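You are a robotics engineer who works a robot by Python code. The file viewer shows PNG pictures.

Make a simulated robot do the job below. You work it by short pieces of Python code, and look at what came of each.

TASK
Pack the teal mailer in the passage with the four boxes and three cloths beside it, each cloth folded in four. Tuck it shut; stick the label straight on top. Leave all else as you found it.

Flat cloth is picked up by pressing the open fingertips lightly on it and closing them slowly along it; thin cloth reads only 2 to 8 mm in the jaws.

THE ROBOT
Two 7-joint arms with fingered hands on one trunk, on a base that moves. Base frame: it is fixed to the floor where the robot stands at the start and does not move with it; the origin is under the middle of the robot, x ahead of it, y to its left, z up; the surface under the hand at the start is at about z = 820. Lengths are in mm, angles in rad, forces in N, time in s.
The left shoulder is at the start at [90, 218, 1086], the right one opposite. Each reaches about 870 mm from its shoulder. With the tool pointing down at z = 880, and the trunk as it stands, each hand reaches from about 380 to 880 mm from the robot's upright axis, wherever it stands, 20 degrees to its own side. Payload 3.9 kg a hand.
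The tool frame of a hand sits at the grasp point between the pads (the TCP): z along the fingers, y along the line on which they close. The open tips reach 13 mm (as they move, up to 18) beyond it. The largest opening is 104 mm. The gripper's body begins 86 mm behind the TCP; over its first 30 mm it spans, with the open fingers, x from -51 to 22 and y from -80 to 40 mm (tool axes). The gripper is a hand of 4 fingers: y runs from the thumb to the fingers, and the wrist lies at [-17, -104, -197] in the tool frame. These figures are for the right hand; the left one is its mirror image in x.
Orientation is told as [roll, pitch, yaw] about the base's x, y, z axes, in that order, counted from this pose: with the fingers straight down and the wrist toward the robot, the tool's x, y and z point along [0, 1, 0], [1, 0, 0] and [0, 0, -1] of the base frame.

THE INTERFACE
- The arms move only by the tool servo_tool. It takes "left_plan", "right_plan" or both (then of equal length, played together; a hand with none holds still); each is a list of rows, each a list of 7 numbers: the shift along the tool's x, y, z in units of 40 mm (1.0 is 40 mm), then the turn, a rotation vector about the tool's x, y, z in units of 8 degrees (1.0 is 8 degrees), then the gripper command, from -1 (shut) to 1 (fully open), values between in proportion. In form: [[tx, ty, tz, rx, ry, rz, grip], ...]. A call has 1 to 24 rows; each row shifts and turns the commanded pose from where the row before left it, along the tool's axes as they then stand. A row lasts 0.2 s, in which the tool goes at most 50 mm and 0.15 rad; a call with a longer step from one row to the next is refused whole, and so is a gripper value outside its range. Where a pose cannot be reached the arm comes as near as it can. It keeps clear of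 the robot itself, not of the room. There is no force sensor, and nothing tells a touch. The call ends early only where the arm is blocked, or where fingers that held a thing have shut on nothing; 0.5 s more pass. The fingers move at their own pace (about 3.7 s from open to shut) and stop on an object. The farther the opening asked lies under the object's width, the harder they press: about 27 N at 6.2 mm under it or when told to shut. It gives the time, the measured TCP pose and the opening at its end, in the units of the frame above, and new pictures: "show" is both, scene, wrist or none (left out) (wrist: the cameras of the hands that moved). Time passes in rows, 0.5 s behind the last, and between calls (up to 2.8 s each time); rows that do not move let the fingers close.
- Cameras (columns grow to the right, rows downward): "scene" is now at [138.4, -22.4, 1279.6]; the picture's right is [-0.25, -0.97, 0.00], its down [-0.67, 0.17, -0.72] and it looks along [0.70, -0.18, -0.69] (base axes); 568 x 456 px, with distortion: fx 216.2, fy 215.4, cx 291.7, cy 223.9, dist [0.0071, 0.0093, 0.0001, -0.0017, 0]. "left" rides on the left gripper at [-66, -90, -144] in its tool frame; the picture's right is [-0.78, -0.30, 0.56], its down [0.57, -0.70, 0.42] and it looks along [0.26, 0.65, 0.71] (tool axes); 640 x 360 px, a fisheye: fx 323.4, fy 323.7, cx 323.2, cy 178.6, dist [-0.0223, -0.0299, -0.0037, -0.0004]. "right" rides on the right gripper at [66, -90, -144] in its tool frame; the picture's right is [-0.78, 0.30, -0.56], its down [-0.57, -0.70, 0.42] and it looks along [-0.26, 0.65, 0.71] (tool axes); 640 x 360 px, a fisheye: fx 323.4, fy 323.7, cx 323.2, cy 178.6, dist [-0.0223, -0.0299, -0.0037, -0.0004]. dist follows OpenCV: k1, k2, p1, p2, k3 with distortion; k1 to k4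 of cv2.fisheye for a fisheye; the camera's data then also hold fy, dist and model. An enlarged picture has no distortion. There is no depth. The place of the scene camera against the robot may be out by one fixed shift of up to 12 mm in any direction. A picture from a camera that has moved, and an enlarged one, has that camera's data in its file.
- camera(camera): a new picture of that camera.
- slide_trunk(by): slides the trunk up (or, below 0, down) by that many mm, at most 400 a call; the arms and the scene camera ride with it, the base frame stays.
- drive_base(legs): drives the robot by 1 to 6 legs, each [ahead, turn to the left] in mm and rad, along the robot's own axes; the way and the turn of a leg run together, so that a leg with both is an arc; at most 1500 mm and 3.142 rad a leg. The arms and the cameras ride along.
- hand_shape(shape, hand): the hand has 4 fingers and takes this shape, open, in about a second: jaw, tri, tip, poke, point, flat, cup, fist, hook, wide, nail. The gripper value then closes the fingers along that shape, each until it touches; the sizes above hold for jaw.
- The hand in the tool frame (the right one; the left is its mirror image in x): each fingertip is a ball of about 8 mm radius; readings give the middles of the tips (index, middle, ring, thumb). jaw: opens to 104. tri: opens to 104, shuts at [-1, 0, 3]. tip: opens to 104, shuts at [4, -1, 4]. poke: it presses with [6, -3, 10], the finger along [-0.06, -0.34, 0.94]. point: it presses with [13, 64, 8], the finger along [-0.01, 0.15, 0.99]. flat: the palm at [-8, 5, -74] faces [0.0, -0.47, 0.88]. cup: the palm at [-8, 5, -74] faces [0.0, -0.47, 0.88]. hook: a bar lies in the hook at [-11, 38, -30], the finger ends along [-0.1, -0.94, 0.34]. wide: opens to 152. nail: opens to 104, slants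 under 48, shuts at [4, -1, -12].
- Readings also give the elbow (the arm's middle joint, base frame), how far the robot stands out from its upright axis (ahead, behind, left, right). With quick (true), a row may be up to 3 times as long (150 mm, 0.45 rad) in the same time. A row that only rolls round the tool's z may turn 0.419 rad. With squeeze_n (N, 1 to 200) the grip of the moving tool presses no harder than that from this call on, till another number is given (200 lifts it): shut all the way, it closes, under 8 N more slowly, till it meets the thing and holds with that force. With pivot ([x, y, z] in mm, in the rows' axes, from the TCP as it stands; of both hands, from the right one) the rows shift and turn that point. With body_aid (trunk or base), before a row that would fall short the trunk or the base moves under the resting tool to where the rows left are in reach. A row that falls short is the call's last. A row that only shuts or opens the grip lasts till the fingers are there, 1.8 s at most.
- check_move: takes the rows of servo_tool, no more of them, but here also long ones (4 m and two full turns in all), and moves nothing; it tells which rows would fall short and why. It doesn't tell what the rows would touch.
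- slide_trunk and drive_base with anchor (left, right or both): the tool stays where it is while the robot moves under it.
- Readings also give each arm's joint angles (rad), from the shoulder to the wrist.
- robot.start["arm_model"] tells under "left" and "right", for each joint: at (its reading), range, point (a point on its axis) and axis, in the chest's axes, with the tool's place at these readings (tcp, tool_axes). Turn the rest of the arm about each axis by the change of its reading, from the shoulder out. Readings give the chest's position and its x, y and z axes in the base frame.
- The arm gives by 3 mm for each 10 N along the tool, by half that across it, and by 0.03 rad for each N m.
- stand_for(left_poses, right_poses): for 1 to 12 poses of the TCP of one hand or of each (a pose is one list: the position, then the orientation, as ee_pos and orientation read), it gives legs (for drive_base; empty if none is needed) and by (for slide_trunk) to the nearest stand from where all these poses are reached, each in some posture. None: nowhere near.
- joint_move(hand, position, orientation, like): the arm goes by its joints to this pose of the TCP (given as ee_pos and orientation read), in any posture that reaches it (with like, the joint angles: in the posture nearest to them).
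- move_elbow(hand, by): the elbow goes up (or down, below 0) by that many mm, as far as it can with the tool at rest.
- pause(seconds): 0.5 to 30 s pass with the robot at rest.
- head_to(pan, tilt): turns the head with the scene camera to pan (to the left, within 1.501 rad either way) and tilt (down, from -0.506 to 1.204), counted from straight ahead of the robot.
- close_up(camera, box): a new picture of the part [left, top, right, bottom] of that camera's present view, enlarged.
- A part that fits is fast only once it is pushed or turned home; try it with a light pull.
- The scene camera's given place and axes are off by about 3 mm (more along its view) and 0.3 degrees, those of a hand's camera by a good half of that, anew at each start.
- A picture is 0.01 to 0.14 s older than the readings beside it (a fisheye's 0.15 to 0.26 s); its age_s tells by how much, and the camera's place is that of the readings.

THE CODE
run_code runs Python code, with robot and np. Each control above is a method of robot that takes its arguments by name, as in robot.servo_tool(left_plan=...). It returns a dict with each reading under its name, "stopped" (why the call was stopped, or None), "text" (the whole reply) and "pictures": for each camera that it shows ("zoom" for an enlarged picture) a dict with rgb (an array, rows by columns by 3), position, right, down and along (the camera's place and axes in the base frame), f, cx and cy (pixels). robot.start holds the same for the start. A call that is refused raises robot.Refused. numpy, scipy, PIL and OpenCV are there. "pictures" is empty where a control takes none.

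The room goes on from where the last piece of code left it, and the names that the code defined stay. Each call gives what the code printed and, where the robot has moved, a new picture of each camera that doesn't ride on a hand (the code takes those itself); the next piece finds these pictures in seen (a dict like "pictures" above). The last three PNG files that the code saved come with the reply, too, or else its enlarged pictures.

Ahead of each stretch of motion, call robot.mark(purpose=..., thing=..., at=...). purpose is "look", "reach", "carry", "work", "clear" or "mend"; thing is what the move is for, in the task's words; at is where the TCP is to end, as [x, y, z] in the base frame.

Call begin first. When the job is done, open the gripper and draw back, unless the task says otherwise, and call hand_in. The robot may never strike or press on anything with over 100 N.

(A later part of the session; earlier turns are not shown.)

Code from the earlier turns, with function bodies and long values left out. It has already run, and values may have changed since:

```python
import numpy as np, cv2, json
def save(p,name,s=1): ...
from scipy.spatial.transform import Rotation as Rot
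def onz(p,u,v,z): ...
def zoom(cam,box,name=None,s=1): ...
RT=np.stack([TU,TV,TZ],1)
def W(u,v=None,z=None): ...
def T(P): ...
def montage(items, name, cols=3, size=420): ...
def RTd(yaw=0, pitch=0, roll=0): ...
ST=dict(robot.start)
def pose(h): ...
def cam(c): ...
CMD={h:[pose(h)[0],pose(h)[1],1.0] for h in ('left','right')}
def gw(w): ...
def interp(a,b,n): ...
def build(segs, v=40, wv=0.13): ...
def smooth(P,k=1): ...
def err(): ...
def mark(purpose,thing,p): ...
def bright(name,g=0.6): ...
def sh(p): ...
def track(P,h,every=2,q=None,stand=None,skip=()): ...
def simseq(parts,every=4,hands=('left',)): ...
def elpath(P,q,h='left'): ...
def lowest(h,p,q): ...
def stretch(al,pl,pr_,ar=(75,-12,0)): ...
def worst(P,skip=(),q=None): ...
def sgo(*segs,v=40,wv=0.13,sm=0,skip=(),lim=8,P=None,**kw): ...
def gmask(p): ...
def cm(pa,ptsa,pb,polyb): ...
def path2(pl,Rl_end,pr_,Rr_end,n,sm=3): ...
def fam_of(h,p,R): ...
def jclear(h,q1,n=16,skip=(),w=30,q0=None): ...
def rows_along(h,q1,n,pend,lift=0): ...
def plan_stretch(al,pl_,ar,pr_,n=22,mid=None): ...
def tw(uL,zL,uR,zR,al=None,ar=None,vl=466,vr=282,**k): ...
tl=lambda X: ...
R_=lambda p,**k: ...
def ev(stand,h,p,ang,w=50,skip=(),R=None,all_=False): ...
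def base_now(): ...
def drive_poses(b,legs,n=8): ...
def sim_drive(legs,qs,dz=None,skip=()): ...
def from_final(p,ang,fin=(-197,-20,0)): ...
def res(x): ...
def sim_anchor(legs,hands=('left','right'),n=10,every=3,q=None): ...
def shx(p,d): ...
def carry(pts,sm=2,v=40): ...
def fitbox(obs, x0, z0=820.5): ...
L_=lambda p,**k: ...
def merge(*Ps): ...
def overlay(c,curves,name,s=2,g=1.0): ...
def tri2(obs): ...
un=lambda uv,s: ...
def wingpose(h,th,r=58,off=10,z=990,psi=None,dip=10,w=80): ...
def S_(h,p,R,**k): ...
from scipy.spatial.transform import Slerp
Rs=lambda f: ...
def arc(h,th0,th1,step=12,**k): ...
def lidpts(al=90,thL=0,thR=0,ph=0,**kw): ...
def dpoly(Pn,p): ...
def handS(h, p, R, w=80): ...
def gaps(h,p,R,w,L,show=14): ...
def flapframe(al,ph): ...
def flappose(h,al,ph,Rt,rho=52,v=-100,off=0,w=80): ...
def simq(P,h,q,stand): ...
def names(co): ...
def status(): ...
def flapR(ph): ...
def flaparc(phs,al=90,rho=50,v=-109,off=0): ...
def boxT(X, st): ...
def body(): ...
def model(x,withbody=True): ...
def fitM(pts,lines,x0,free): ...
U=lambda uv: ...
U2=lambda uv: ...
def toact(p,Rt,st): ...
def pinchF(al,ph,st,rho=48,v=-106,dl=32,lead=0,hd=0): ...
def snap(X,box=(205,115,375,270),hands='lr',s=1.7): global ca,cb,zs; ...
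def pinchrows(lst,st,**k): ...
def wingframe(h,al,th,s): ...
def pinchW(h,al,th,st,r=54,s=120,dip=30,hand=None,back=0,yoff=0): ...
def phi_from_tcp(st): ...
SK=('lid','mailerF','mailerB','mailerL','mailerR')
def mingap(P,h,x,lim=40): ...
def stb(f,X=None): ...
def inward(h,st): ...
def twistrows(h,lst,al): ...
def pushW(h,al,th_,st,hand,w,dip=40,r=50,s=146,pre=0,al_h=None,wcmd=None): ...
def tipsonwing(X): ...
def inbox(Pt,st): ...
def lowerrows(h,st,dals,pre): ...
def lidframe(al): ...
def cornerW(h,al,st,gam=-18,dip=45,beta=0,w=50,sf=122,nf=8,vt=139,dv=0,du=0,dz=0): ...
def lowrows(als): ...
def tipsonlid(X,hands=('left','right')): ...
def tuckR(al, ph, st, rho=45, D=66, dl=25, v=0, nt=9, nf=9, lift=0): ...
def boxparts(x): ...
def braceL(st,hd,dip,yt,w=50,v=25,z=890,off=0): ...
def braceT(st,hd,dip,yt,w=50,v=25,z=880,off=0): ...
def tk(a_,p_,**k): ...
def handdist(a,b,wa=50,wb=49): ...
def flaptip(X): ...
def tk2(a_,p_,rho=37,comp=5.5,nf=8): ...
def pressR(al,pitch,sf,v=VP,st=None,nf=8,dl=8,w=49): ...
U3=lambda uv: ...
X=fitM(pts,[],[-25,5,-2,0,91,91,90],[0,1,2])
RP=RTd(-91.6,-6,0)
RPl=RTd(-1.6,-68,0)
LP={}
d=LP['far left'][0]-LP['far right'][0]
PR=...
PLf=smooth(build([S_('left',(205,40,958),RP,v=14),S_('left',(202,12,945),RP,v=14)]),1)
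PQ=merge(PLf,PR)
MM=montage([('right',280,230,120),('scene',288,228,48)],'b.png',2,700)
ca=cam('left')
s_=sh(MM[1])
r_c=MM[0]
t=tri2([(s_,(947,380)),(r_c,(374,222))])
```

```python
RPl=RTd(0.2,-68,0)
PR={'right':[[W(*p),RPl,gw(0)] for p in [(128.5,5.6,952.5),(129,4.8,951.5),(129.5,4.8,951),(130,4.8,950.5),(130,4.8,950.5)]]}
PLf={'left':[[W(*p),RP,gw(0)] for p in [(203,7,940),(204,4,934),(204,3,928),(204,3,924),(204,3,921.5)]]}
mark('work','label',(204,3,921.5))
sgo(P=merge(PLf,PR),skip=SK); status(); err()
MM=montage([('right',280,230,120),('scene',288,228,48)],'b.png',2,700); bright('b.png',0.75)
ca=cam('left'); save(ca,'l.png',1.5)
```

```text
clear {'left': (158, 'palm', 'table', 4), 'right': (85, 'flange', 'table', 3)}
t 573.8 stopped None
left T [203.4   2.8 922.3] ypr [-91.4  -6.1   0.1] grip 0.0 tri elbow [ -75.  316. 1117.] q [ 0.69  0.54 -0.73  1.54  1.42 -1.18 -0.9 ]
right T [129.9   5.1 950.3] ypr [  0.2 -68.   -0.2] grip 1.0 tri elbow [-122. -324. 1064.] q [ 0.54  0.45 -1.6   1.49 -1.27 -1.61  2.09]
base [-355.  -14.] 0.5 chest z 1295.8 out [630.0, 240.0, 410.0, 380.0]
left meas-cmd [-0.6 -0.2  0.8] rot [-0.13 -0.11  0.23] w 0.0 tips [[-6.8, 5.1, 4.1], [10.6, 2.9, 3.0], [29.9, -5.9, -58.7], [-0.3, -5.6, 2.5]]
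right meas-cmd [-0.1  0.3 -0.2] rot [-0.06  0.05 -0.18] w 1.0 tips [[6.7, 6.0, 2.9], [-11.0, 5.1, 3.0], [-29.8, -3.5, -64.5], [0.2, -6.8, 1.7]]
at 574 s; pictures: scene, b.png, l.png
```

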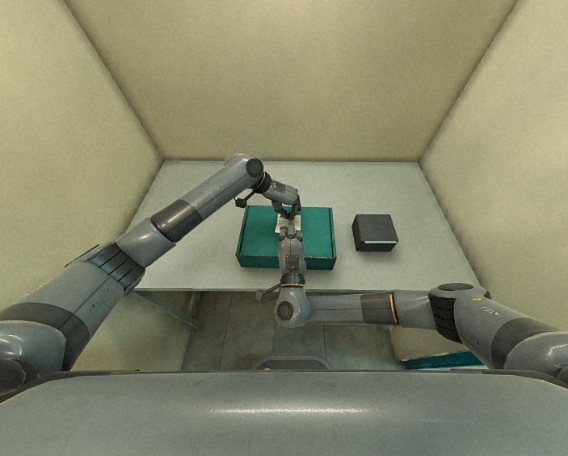

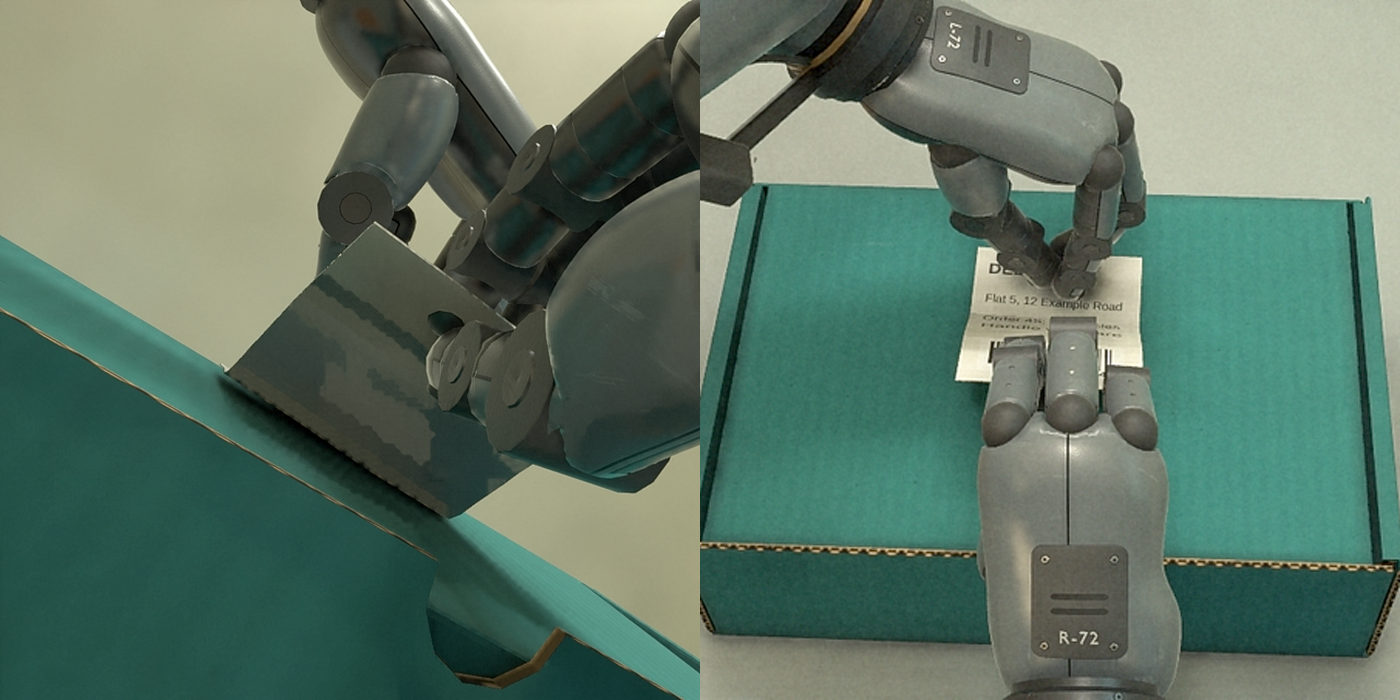

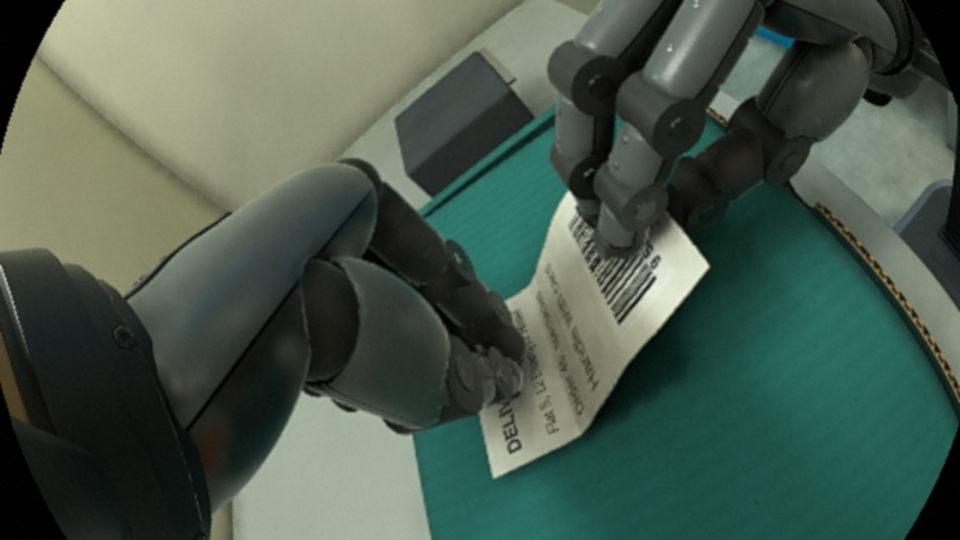

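```python
sgo(P={'left':[[W(204,3,919.5),RP,gw(0)],[W(204,3,917.5),RP,gw(0)]]},skip=SK); err()
PR={'right':[[W(*p),RPl,gw(w)] for p,w in [((129,4.8,951.5),18),((127,4.8,953),18),((124,4.8,954),18),((116,4.8,954),18),((104,4.8,953),18),((88,4.8,952),18),((68,4,953),18)]]}
print([next(iter(gaps('right',T(p[0]),p[1],18,boxparts(X),30).items()),None) for p in PR['right']])
mark('clear','label',(68,4,953))
sgo(P=PR,skip=SK); status(); err()
MM=montage([('right',280,230,120),('scene',288,228,48)],'b.png',2,700); bright('b.png',0.75)
ca=cam('left'); save(ca,'l.png',1.5)
```

```text
clear {'left': (154, 'palm', 'table', 1)}
left meas-cmd [-0.6  0.3  1.6] rot [-0.13 -0.11  0.23] w 0.0 tips [[-6.8, 5.1, 4.1], [10.6, 2.9, 3.0], [30.3, -6.7, -59.6], [-0.4, -4.1, 2.8]]
right meas-cmd [-0.   0.5 -0.3] rot [-0.15 -0.01 -0.16] w 1.0 tips [[6.8, 5.1, 3.2], [-11.0, 5.1, 3.0], [-29.8, -3.5, -64.5], [0.2, -6.8, 1.7]]
[('thumb-panel', -2.2), ('thumb-panel', -0.7), ('thumb-frontw', 0.3), ('thumb-frontw', 1.7), ('thumb-frontw', 7.2), ('thumb-panel', 9.8), ('ttip-frontw', 15.7)]
clear {'right': (86, 'flange', 'table', 0)}
t 576.6 stopped None
left T [203.3   2.4 918.9] ypr [-91.4  -6.1   0.1] grip 0.0 tri elbow [ -74.  315. 1117.] q [ 0.69  0.54 -0.73  1.52  1.42 -1.18 -0.9 ]
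right T [ 66.6   3.5 953.1] ypr [  0. -68.  -0.] grip 19.7 tri elbow [-143. -332. 1055.] q [ 0.47  0.47 -1.67  1.6  -1.34 -1.72  2.02]
base [-355.  -14.] 0.5 chest z 1295.6 out [620.0, 240.0, 410.0, 390.0]
left meas-cmd [-0.7 -0.6  1.4] rot [-0.13 -0.11  0.23] w 0.0 tips [[-7.1, 6.0, 4.4], [10.5, 1.0, 3.2], [30.2, -4.8, -63.2], [0.0, -1.4, 1.2]]
right meas-cmd [-1.4 -0.5  0.1] rot [ 0.   -0.01 -0.19] w 19.7 tips [[8.2, 16.8, 3.3], [-10.5, 16.5, 3.7], [-29.6, -6.9, -54.3], [-0.3, -19.6, 2.5]]
at 577 s; pictures: scene, b.png, l.png
```

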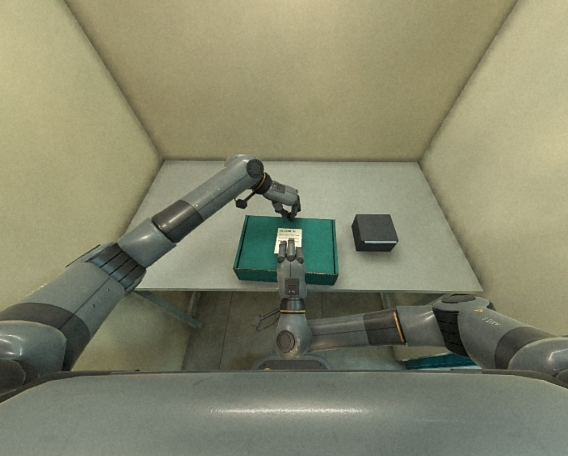

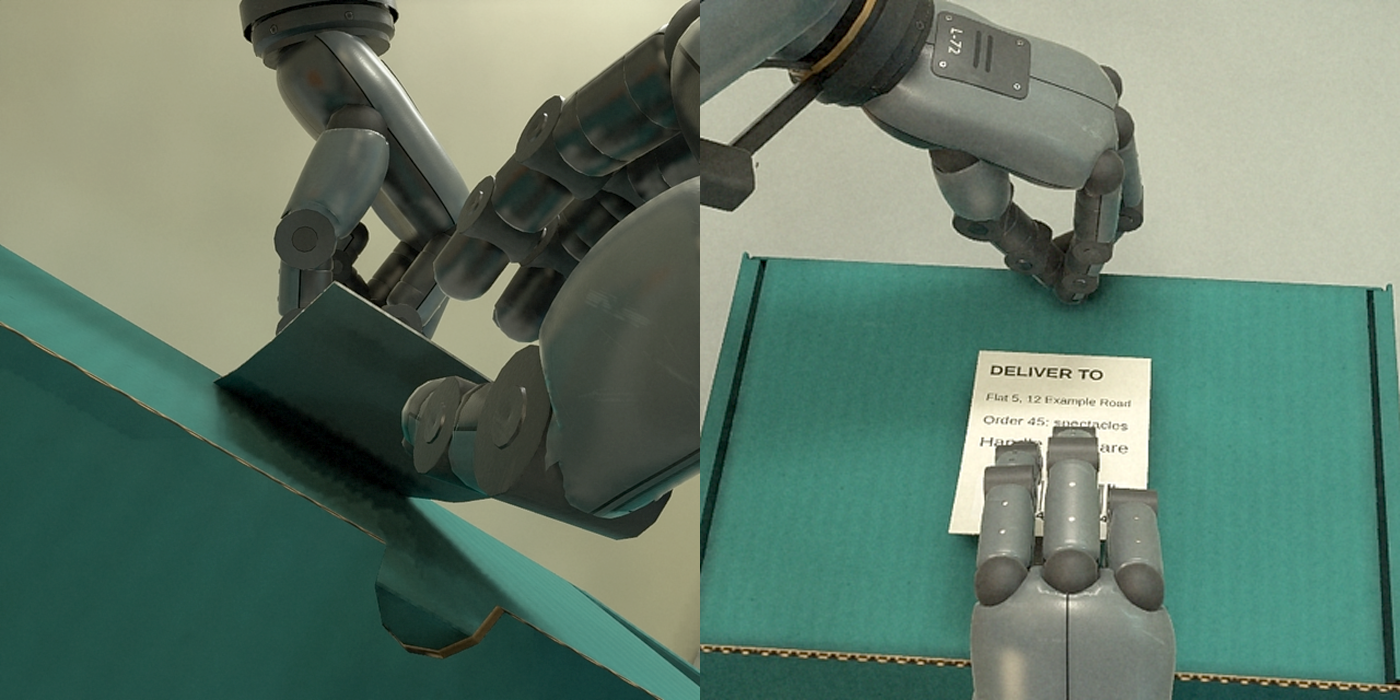

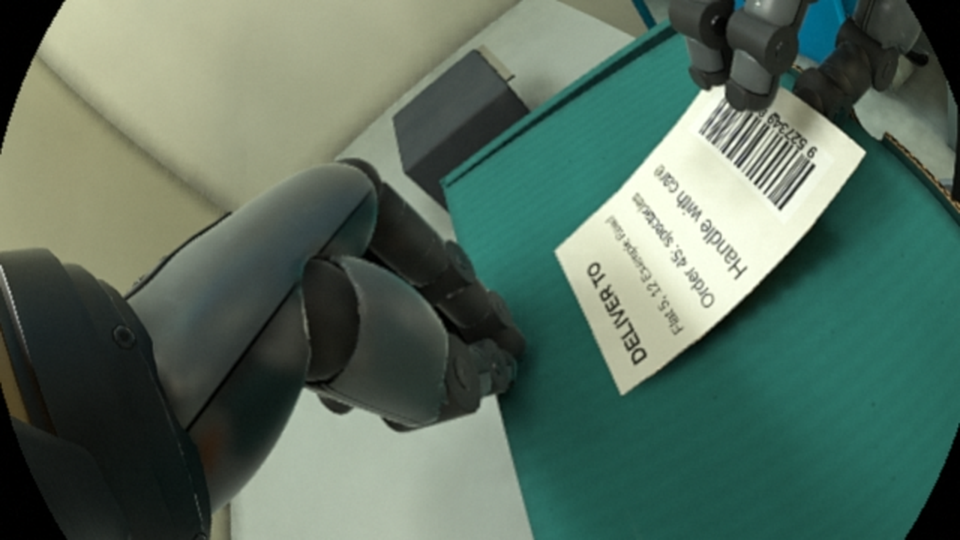

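```python
zs=sh(zoom('scene',(222,200,352,300))); save(zs,'a.png',2)
s_=sh(MM[1]); r_c=MM[0]
M2=montage([('right',300,270,45),('left',520,65,55)],'b.png',2,640); bright('b.png',0.6)
pts=[(s_,('rim',0),(745,254)),(s_,('rim',3),(1390,285))]
lines=[(s_,('rim',1,2),(720,649)),(s_,('rim',1,2),(1380,688))]
X=fitM(pts,lines,[-65,5,-2,0,91,91,90],[0,1,2])
for nm,uv in dict(fl=(979,350),fr=(1151,358)).items(): print(nm,inbox(T(onz(s_,*uv,910.5)),X).round(1)-[189,1.5,911])
t=tri2([(s_,(979,350)),(ca,U2((623,395)))]); print('far left',t,inbox(t[0],X).round(1)-[189,1.5,911])
t=tri2([(s_,(1151,358)),(ca,U2((555,251)))]); print('far right',t,inbox(t[0],X).round(1)-[189,1.5,911])
t=tri2([(s_,(948,532)),(r_c,(334,282)),(ca,U2((865,152)))]); print('near left',t,inbox(t[0],X).round(1)-[189,1.5,911])
P_,R__=pose('right'); print('thumb',T(P_+R__@np.array(ST['right_fingertips'][3])).round(1))
```

```text
fit [-74.6   2.5  -3.    0.   91.   91.   90. ] res [ 0.2  0.1 -0.2  0.3  0.   0.2]
fl [50.  35.2 -0.5]
fr [ 50.4 -41.   -0.5]
far left (array([168. ,  36.6, 907.8]), np.float64(0.1)) [51.9 35.4 -3.2]
far right (array([165.2, -39.6, 905.9]), np.float64(0.5)) [ 53.  -40.9  -5.1]
near left (array([ 60.7,  41.5, 941.4]), np.float64(1.9)) [-55.6  34.7  30.4]
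thumb [ 61.5   3.2 934. ]
at 577 s; pictures: a.png, b.png
```

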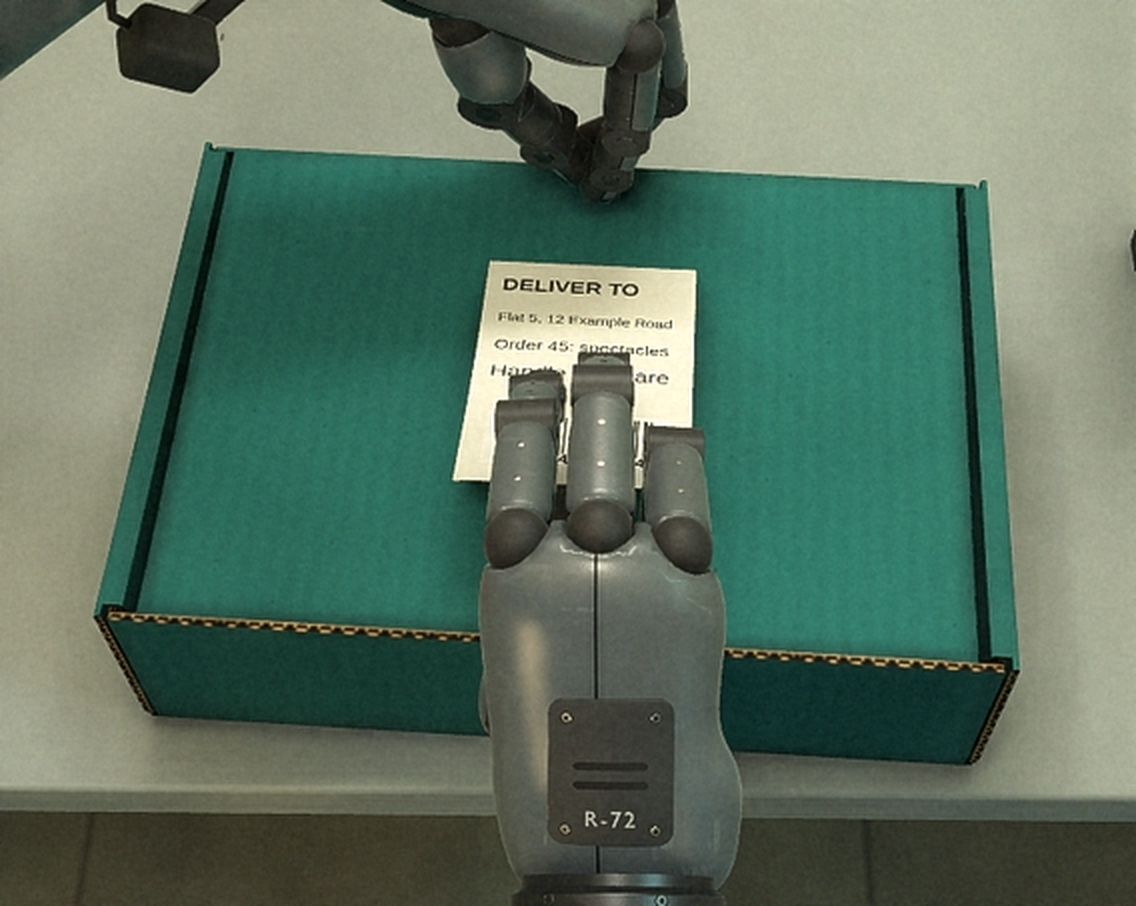

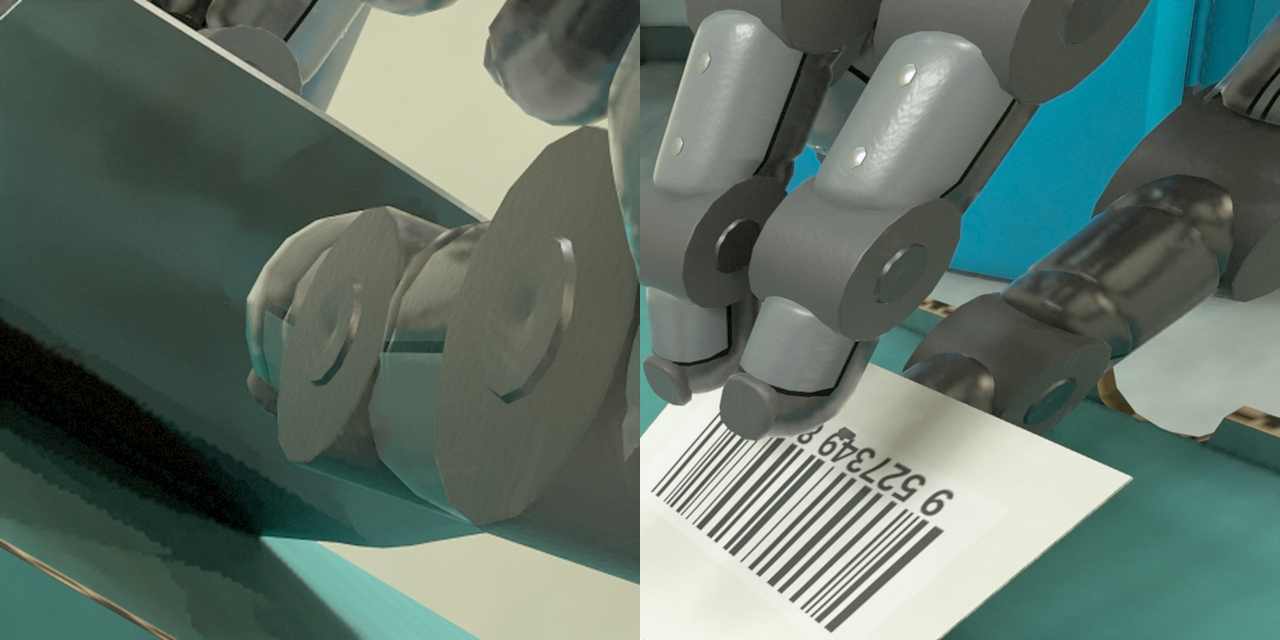

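```python
LZ=908.5
def thumbpose(pitch,tc,w=20,yaw=-1.5):
    R=RTd(yaw,pitch,0); return [W(*(np.array(tc)-RT.T@R@np.array([-0.3,-w/2-9.5,2.5]))),R,gw(w)]
P_,R__=pose('right'); print(gaps('right',T(P_),R__,20,boxparts(X),15))
rowsR=[]
for pit,hp in [(-62,32.5),(-54,32),(-46,31),(-38,29.5),(-30,27.5),(-22,25),(-14,22),(-6,19),(1,16),(6,13.5),(8,11)]:
    a_=np.radians(25+pit+68); L_free=np.interp(pit,[-68,-10,8],[60,45,30]); up=57.5+hp**2/(2*L_free)
    tc=(up-8*np.sin(a_),3.2,LZ+hp-8*np.cos(a_)); c=thumbpose(pit,tc,yaw=np.interp(pit,[-68,-30],[0,-3])); rowsR.append(c)
    print(pit,np.round(tc,1),'finger',T(c[0]+c[1]@np.array([-1,16.7,3.5])).round(1))
RP2=RTd(-93,-4,-16); print((RT.T@RP2).round(2))
def leftpress(u,v,z,R): return [W(*(np.array([u,v,z])-RT.T@R@np.array([-6.8,5.1,4.1]))),R,gw(0)]
lp=leftpress(153,0,LZ+4.5,RP2); print(T(lp[0]).round(1),[round(handdist(lp,c,0,20)) for c in rowsR])
track({'right':rowsR},'right',3,skip=SK); track({'left':interp(CMD['left'],lp,4)},'left',3,skip=SK);
```

```text
{'thumb-frontw': 0.5, 'thumb-panel': 1.1, 'thumb-F': 1.1, 'ttip-panel': 14.8}
-62 [ 62.4   3.2 934.1] finger [ 80.3   2.4 965.6]
-54 [ 61.5   3.2 934.3] finger [ 83.6   2.1 963. ]
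-46 [ 60.5   3.2 934. ] finger [ 86.3   1.7 959.4]
-38 [ 59.3   3.2 933.4] finger [ 88.4   1.3 954.9]
-30 [ 57.9   3.2 932.4] finger [8.970e+01 8.000e-01 9.496e+02]
-22 [ 56.4   3.2 930.9] finger [9.030e+01 7.000e-01 9.435e+02]
-14 [ 54.9   3.2 929. ] finger [9.020e+01 7.000e-01 9.368e+02]
-6 [ 53.8   3.2 927.1] finger [8.990e+01 6.000e-01 9.299e+02]
1 [ 53.1   3.2 925.1] finger [8.920e+01 6.000e-01 9.234e+02]
6 [ 52.5   3.2 923.3] finger [8.830e+01 6.000e-01 9.185e+02]
8 [ 51.7   3.2 921. ] finger [8.73e+01 6.00e-01 9.15e+02]
[[ 0.96 -0.05 -0.28]
 [-0.07 -1.   -0.05]
 [-0.27  0.07 -0.96]]
[160.9   4.8 914.7] [60, 56, 52, 50, 48, 47, 46, 40, 34, 28, 25]
r 0  tcp [ 69   3 953] wr [-153  -12  953] el [-145 -338 1056] m 0.33 j 6 q4 1.7 (154, 'palm', 'table')
r 3  tcp [ 73   3 947] wr [-131   -5 1038] el [-155 -348 1056] m 0.42 j 6 q4 1.9 (151, 'flange', 'table')
r 6  tcp [ 73   3 936] wr [ -76   -6 1102] el [-155 -339 1052] m 0.4 j 6 q4 2.1 (174, 'palm', 'table')
r 9  tcp [ 72   2 924] wr [ -12  -10 1130] el [-146 -321 1050] m 0.33 j 6 q4 2.1 (155, 'palm', 'table')
r 10  tcp [ 71   2 921] wr [  -6  -10 1130] el [-146 -318 1049] m 0.32 j 6 q4 2.0 (151, 'palm', 'table')
worst (138, 'flange', 'table', 2)
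l 0  tcp [193   3 917] wr [ 228  125 1101] el [ -71  312 1119] m 0.77 j 6 q4 1.5 (151, 'palm', 'table')
l 3  tcp [161   5 915] wr [ 237  118 1091] el [ -63  301 1123] m 0.63 j 6 q4 1.4 (140, 'palm', 'table')
worst (140, 'palm', 'table', 3)
at 577 s; pictures: none, as the robot has not moved
```

```python
cl=CMD['left']; sl_=Slerp([0,1],Rot.from_matrix([cl[1],RP2]))
rowsL=[[W(200,3,927),sl_(0.3).as_matrix(),gw(0)],[W(182,4,931),sl_(0.65).as_matrix(),gw(0)],leftpress(156,0,LZ+16,RP2),leftpress(153,0,LZ+9,RP2),leftpress(153,0,LZ+5.5,RP2),leftpress(153,0,LZ+3,RP2)]
PQ=merge({'left':rowsL},{'right':[list(CMD['right'])]*4+rowsR[:6]})
mark('mend','label',T(rowsR[5][0]))
sgo(P=PQ,skip=SK); status(); err()
MM=montage([('right',300,250,80),('scene',288,245,52)],'b.png',2,700); bright('b.png',0.75)
ca=cam('left'); save(ca,'l.png',1.5)
```

```text
clear {'left': (138, 'palm', 'table', 5), 'right': (138, 'flange', 'table', 6)}
t 580.1 stopped None
left T [160.2   3.4 919.4] ypr [-93.1  -4.3 -15.5] grip 1.0 tri elbow [ -63.  302. 1122.] q [ 0.74  0.5  -0.74  1.43  1.56 -1.38 -0.83]
right T [ 72.    3.2 940.6] ypr [ -3.1 -22.    0.1] grip 21.4 tri elbow [-155. -343. 1053.] q [ 0.4   0.5  -1.39  2.04 -0.56 -1.59  1.57]
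base [-355.  -14.] 0.5 chest z 1295.5 out [640.0, 240.0, 400.0, 390.0]
left meas-cmd [-0.8 -1.5  6.2] rot [-0.32 -0.46 -0.06] w 1.0 tips [[-7.1, 6.0, 4.4], [10.9, 0.7, 1.0], [30.2, -5.9, -60.0], [-0.6, -6.0, -0.4]]
right meas-cmd [-1.5  0.6  0.1] rot [ 0.11 -0.01 -0.1 ] w 21.4 tips [[7.1, 18.3, 4.3], [-10.7, 18.8, 4.0], [-29.6, -6.9, -54.3], [-0.3, -19.6, 2.5]]
at 580 s; pictures: scene, b.png, l.png
```

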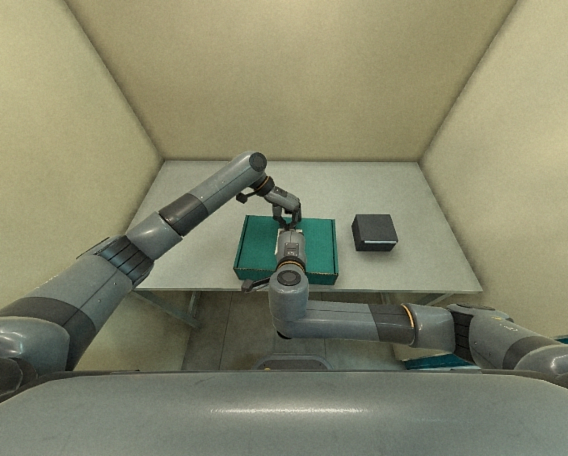

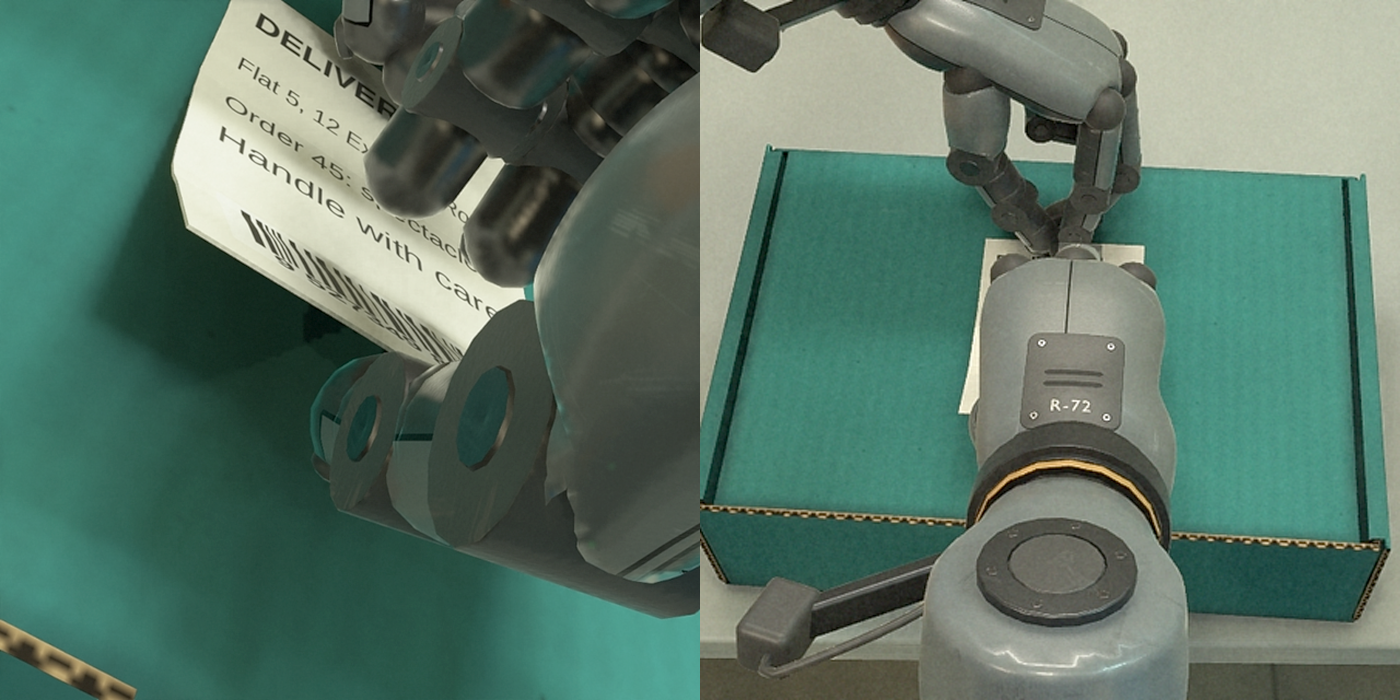

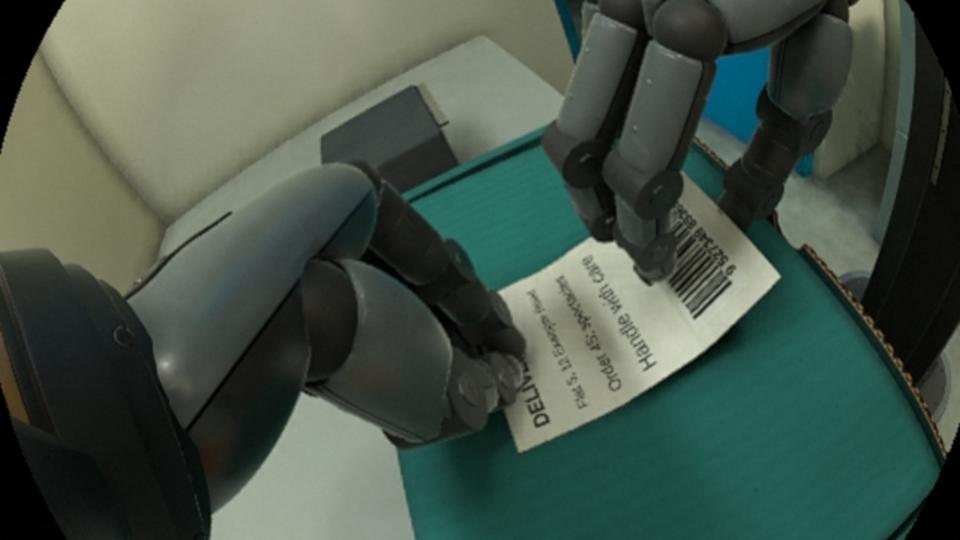

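```python
M2=montage([('right',312,254,28),('left',490,145,32)],'b.png',2,640); bright('b.png',0.6)
s_=sh(MM[1]); r_c=MM[0]
t=tri2([(s_,(959,412)),(r_c,(187,228)),(ca,U2((779,277)))]); print('near left',t,inbox(t[0],X).round(1)-[189,1.5,911])
t=tri2([(s_,(986,239)),(ca,U2((520,451)))]); print('far left',t,inbox(t[0],X).round(1)-[189,1.5,911])
P_,R__=pose('right'); print('thumb',T(P_+R__@np.array(ST['right_fingertips'][3])).round(1))
```

```text
near left (array([ 60. ,  40.4, 934.2]), np.float64(1.5)) [-56.2  33.5  23.2]
far left (array([165.8,  35.5, 908.1]), np.float64(0.4)) [49.7 34.2 -2.9]
thumb [ 54.8   3.9 930.9]
at 580 s; pictures: b.png
```

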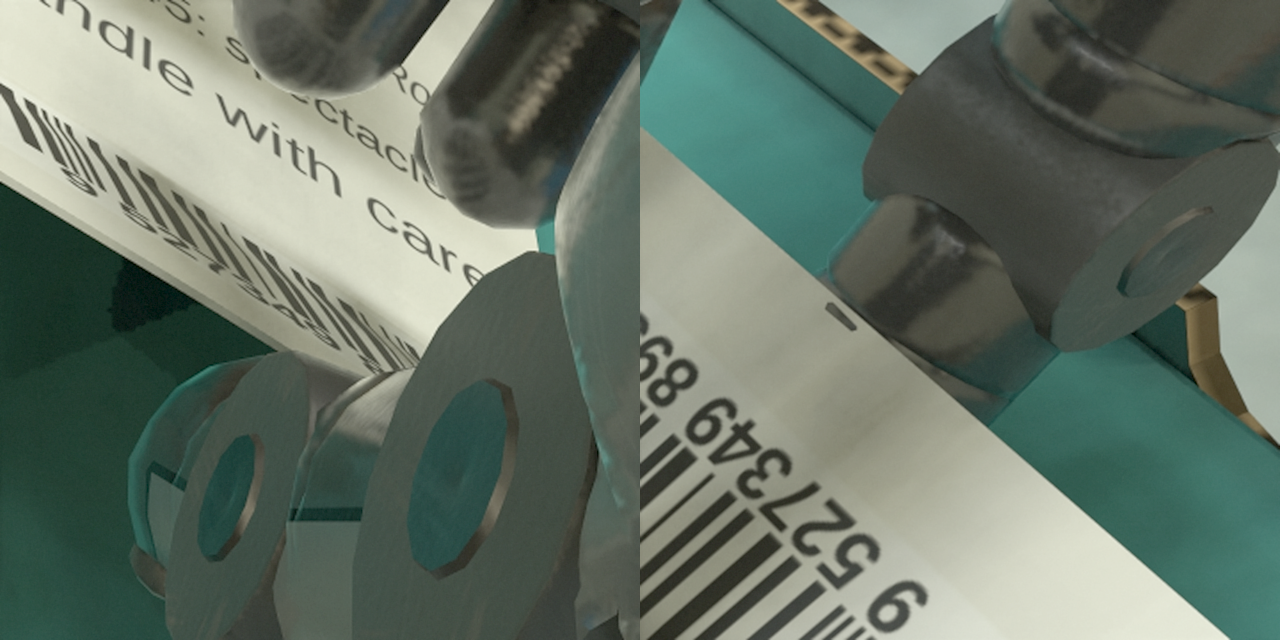

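```python
rowsR=[thumbpose(-17,(52,3.2,930),yaw=-3),thumbpose(-12,(47,3.2,929.5),yaw=-3),thumbpose(-7,(42,3.2,929),yaw=-3)]
mark('mend','label',T(rowsR[-1][0]))
sgo(P={'right':rowsR},skip=SK); status(); err()
MM=montage([('right',300,250,80),('scene',288,245,52)],'b.png',2,700); bright('b.png',0.75)
ca=cam('left'); save(ca,'l.png',1.5)
```

```text
clear {'right': (170, 'palm', 'table', 2)}
t 581.1 stopped None
left T [160.2   3.2 919.3] ypr [-93.1  -4.2 -15.6] grip 1.0 tri elbow [ -63.  302. 1122.] q [ 0.74  0.5  -0.74  1.43  1.56 -1.38 -0.83]
right T [ 59.9   2.3 934.2] ypr [-3. -7.  0.] grip 20.6 tri elbow [-156. -335. 1050.] q [ 0.39  0.47 -1.27  2.11 -0.27 -1.65  1.44]
base [-355.  -14.] 0.5 chest z 1295.6 out [640.0, 240.0, 400.0, 380.0]
left meas-cmd [-0.7 -1.7  6.1] rot [-0.2  -0.4  -0.07] w 1.0 tips [[-6.0, 5.5, 3.9], [10.9, 0.7, 1.0], [30.2, -5.9, -60.0], [-0.8, -5.7, 1.4]]
right meas-cmd [-1.2 -0.2  0.3] rot [0.   0.01 0.03] w 20.6 tips [[7.1, 18.3, 4.3], [-10.7, 18.8, 4.0], [-29.6, -6.9, -54.3], [0.6, -19.0, 3.5]]
at 581 s; pictures: scene, b.png, l.png
```

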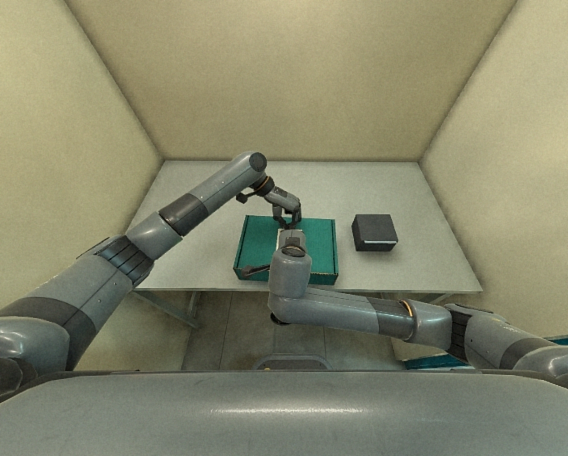

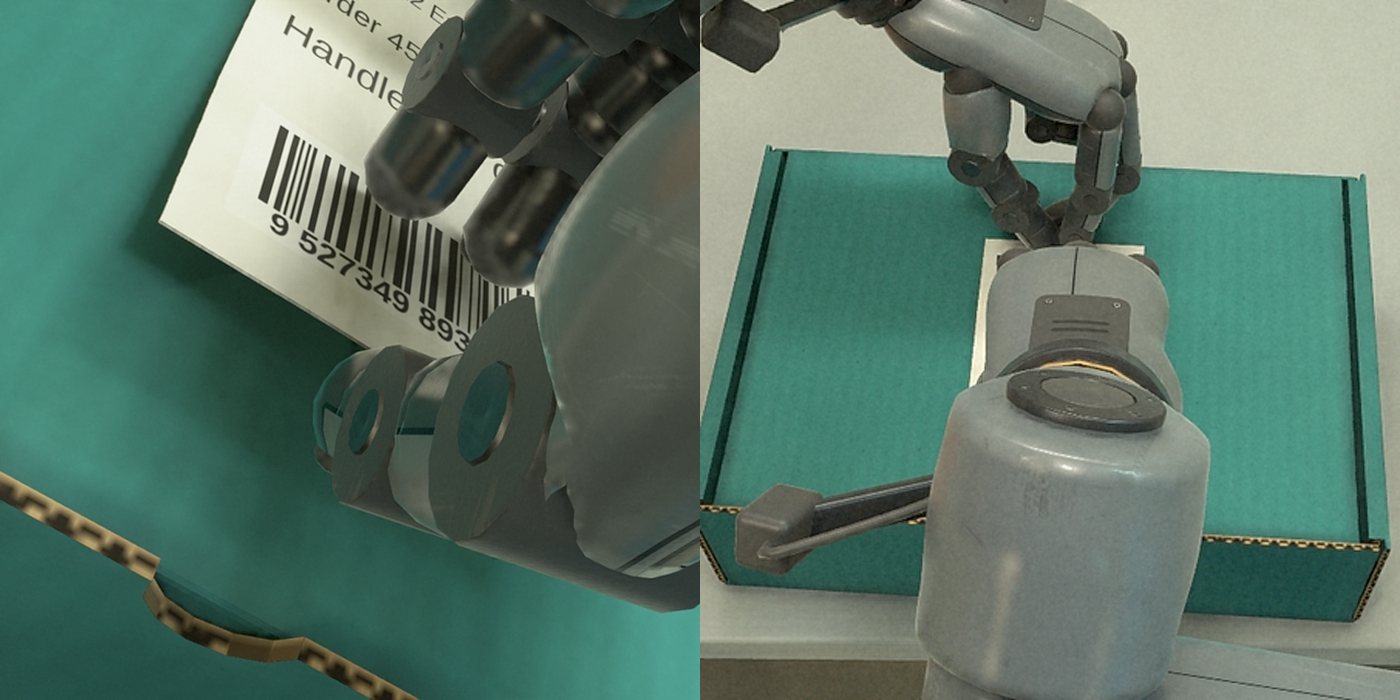

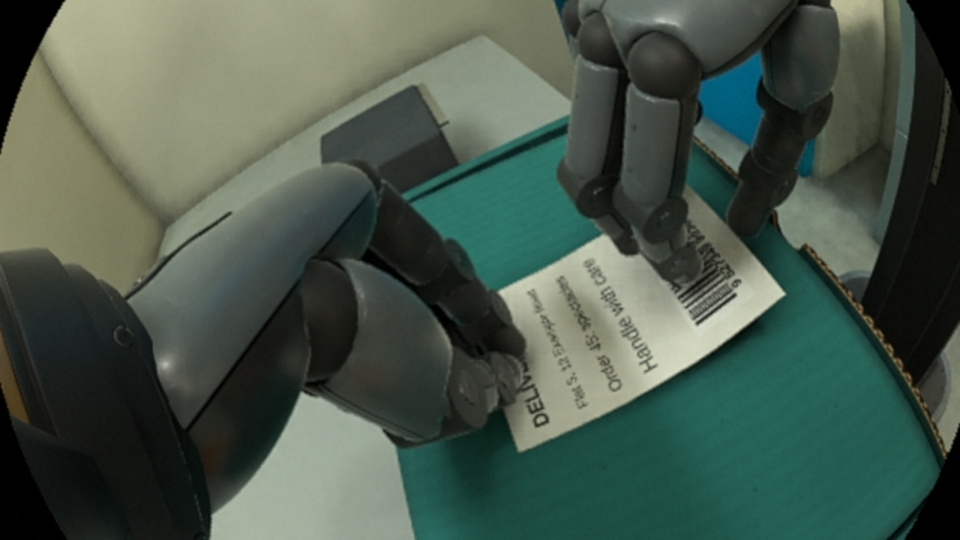

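```python
r_c=MM[0]
t=tri2([(r_c,(160,221)),(ca,U2((785,295)))]); print('near left',t,inbox(t[0],X).round(1)-[189,1.5,911])
P_,R__=pose('right'); print('thumb',T(P_+R__@np.array(ST['right_fingertips'][3])).round(1))
M2=montage([('right',308,252,28),('left',493,150,32)],'b.png',2,640); bright('b.png',0.6)
```

```text
near left (array([ 55.1,  40. , 919. ]), np.float64(0.5)) [-61.1  32.9   8. ]
thumb [ 41.5   3.9 928.4]
at 581 s; pictures: b.png
```

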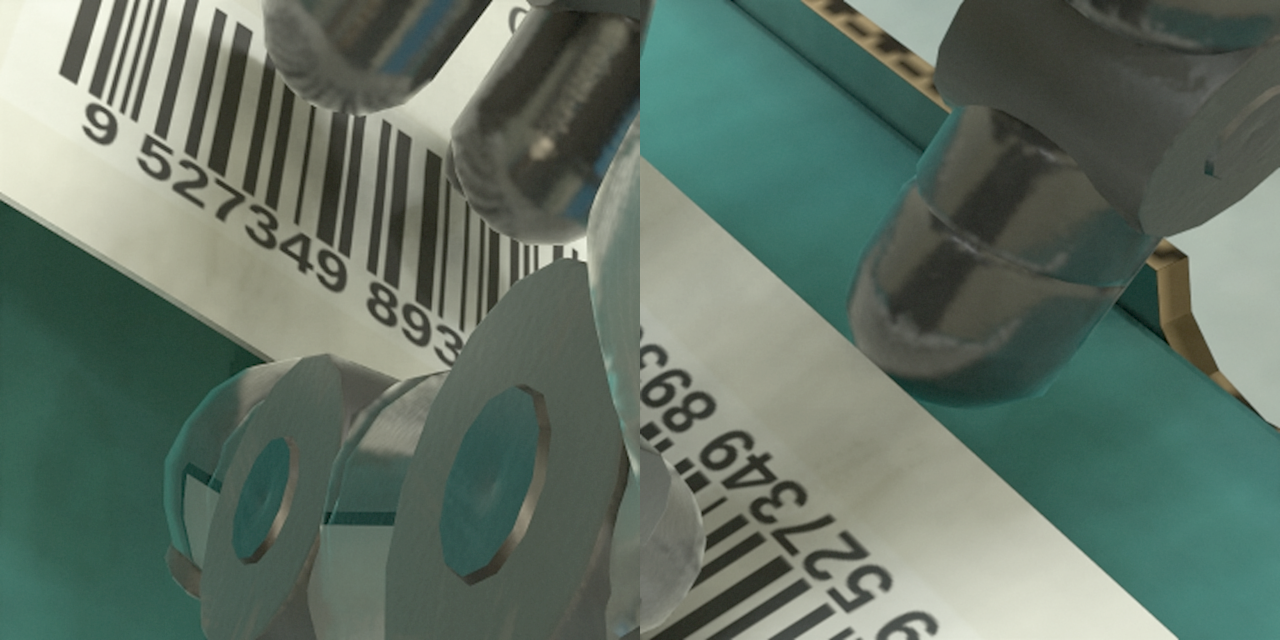

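```python
def fingerpose(pitch,fc,w=20,yaw=-1.5):
    R=RTd(yaw,pitch,0); return [W(*(np.array(fc)-RT.T@R@np.array([-1.8,w/2+8.5,4]))),R,gw(w)]
rowsR=[fingerpose(-12,(62,2,940)),fingerpose(-19,(40,2,943)),fingerpose(-26,(18,3,940)),fingerpose(-33,(2,4,929)),fingerpose(-40,(-6,5,912)),fingerpose(-46,(-6,5,897)),fingerpose(-50,(0,5,889))]
rowsR+=[fingerpose(-50,(u_,5,888)) for u_ in (8,20,35,50,64,74,79)]
print([next(iter(gaps('right',T(p[0]),p[1],20,boxparts(X),30).items()),None) for p in rowsR[:8]])
x=X.copy(); x[0]+=70; print(gaps('right',T(rowsR[-1][0]),rowsR[-1][1],20,boxparts(x),12))
RH=RTd(-92,-5,-4); cl=CMD['left']
PLf=smooth(build([S_('left',T(cl[0])+[0,0,16],cl[1],n=2),S_('left',(190,60,945),RH,v=16),S_('left',(215,100,938),RH,v=12)]),1)
PQ=merge(PLf,{'right':rowsR}); print([round(handdist(a_,b_,0,20)) for a_,b_ in zip(PQ['left'],PQ['right'])])
mark('mend','teal mailer',T(rowsR[-1][0]))
sgo(P=PQ,skip=SK); status(); err()
zs=sh(zoom('scene',(228,190,348,280))); save(zs,'a.png',2); ca=cam('left'); save(ca,'l.png',1.5)
```

```text
[('ttip-panel', 12.9), ('ttip-frontw', 15.3), ('itip-frontw', 19.1), ('mtip-frontw', 14.7), ('mtip-frontw', 15.3), ('mtip-frontw', 15.2), ('mtip-frontw', 9.2), ('mtip-frontw', 1.2)]
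{'mtip-frontw': 0.2, 'itip-frontw': 0.7, 'mtip-F': 1.7, 'itip-F': 2.2, 'finger-frontw': 8.7, 'finger-F': 10.2, 'finger-panel': 11.9}
[73, 97, 122, 144, 160, 170, 174, 175, 172, 167, 162, 150, 142, 138]
clear {'left': (146, 'palm', 'table', 0), 'right': (94, 'palm', 'table', 11)}
t 585.1 stopped None
left T [214.1  99.3 938.4] ypr [-92.1  -5.1  -3.9] grip 0.0 tri elbow [ -80.  349. 1136.] q [ 0.68  0.66 -0.61  1.46  1.58 -1.36 -1.03]
right T [ 63.1   7.6 876.9] ypr [ -1.5 -49.9  -0. ] grip 20.2 tri elbow [-162. -325. 1043.] q [ 0.4   0.43 -1.65  1.57 -1.11 -1.6   2.03]
base [-355.  -14.] 0.5 chest z 1295.5 out [650.0, 240.0, 440.0, 380.0]
left meas-cmd [-0.9 -0.7  0.4] rot [-0.1  -0.1  -0.11] w 0.0 tips [[-6.0, 5.5, 3.9], [11.2, 2.0, 3.5], [30.2, -5.9, -60.0], [-0.8, -5.7, 1.4]]
right meas-cmd [-1.   0.4  0.5] rot [ 0.    0.1  -0.04] w 20.2 tips [[7.1, 18.3, 4.3], [-11.2, 19.1, 3.9], [-29.6, -6.9, -54.3], [0.2, -18.7, 2.7]]
at 585 s; pictures: scene, a.png, l.png
```

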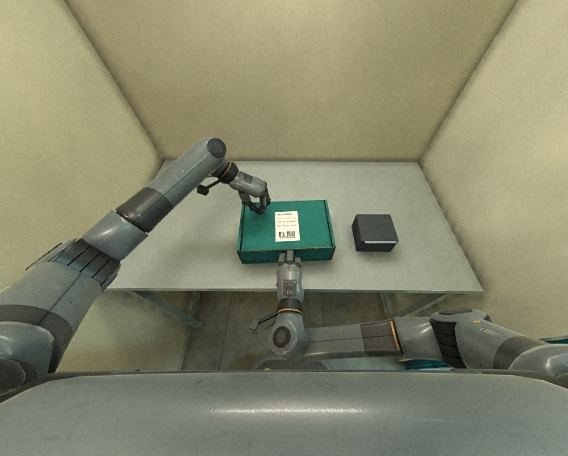

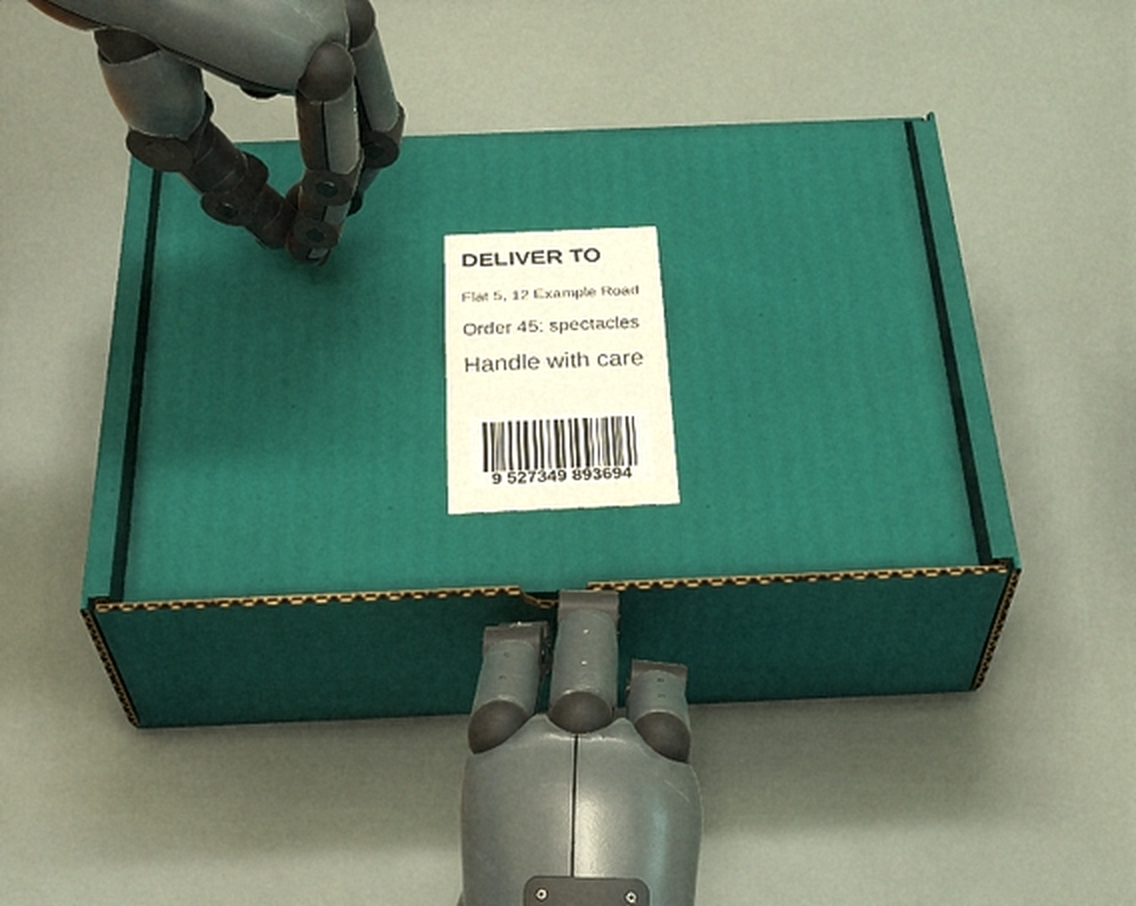

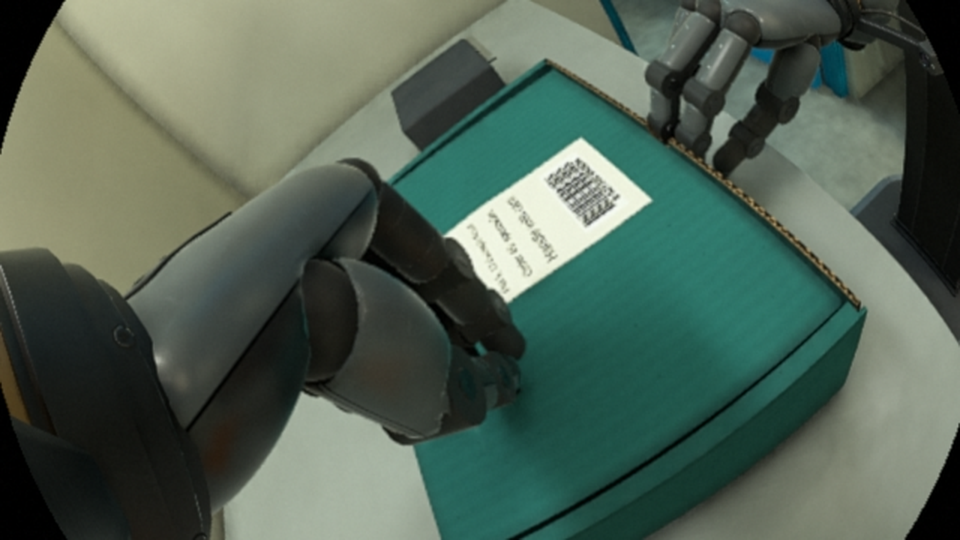

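```python
pts=[(zs,('rim',1),U3((82,611))),(zs,('rim',2),U3((1020,568))),(zs,('rim',3),U3((933,114))),(zs,('front',1),U3((137,727))),(zs,('front',2),U3((975,689)))]
X=fitM(pts,[],[-5,5,3,0,91,91,90],[0,1,2])
LB={nm:T(onz(zs,*U3(uv),909)) for nm,uv in dict(fl=(444,236),fr=(656,226),nl=(449,514),nr=(680,503)).items()}
for k,v in LB.items(): print(k,v.round(1),(inbox(v,X)-[189,1.5,911]).round(1))
print(tri2([(zs,U3((449,514))),(ca,U2((652,201)))]),tri2([(zs,U3((680,503))),(ca,U2((582,138)))]))
d=(LB['fl']+LB['fr'])-(LB['nl']+LB['nr']); LH=np.degrees(np.arctan2(d[1],d[0])); print('label heading',LH,'box',X[2])
```

```text
fit [-2.4 11.6  3.4  0.  91.  91.  90. ] res [ 0.7 -0.9 -0.6 -0.3 -0.5  0.   0.2  0.8  0.2  0.8]
fl [233.   50.4 909. ] [48.5 34.5 -2. ]
fr [238.3 -25.7 909. ] [ 49.4 -41.8  -2. ]
nl [117.   42.5 909. ] [-67.8  33.3  -2. ]
nr [121.9 -32.9 909. ] [-67.3 -42.2  -2. ]
(array([121.8,  43.3, 900.7]), np.float64(0.2)) (array([126. , -32.6, 900.3]), np.float64(1.2))
label heading 3.7234534117513003 box 3.355749266600517
at 585 s; pictures: none, as the robot has not moved
```

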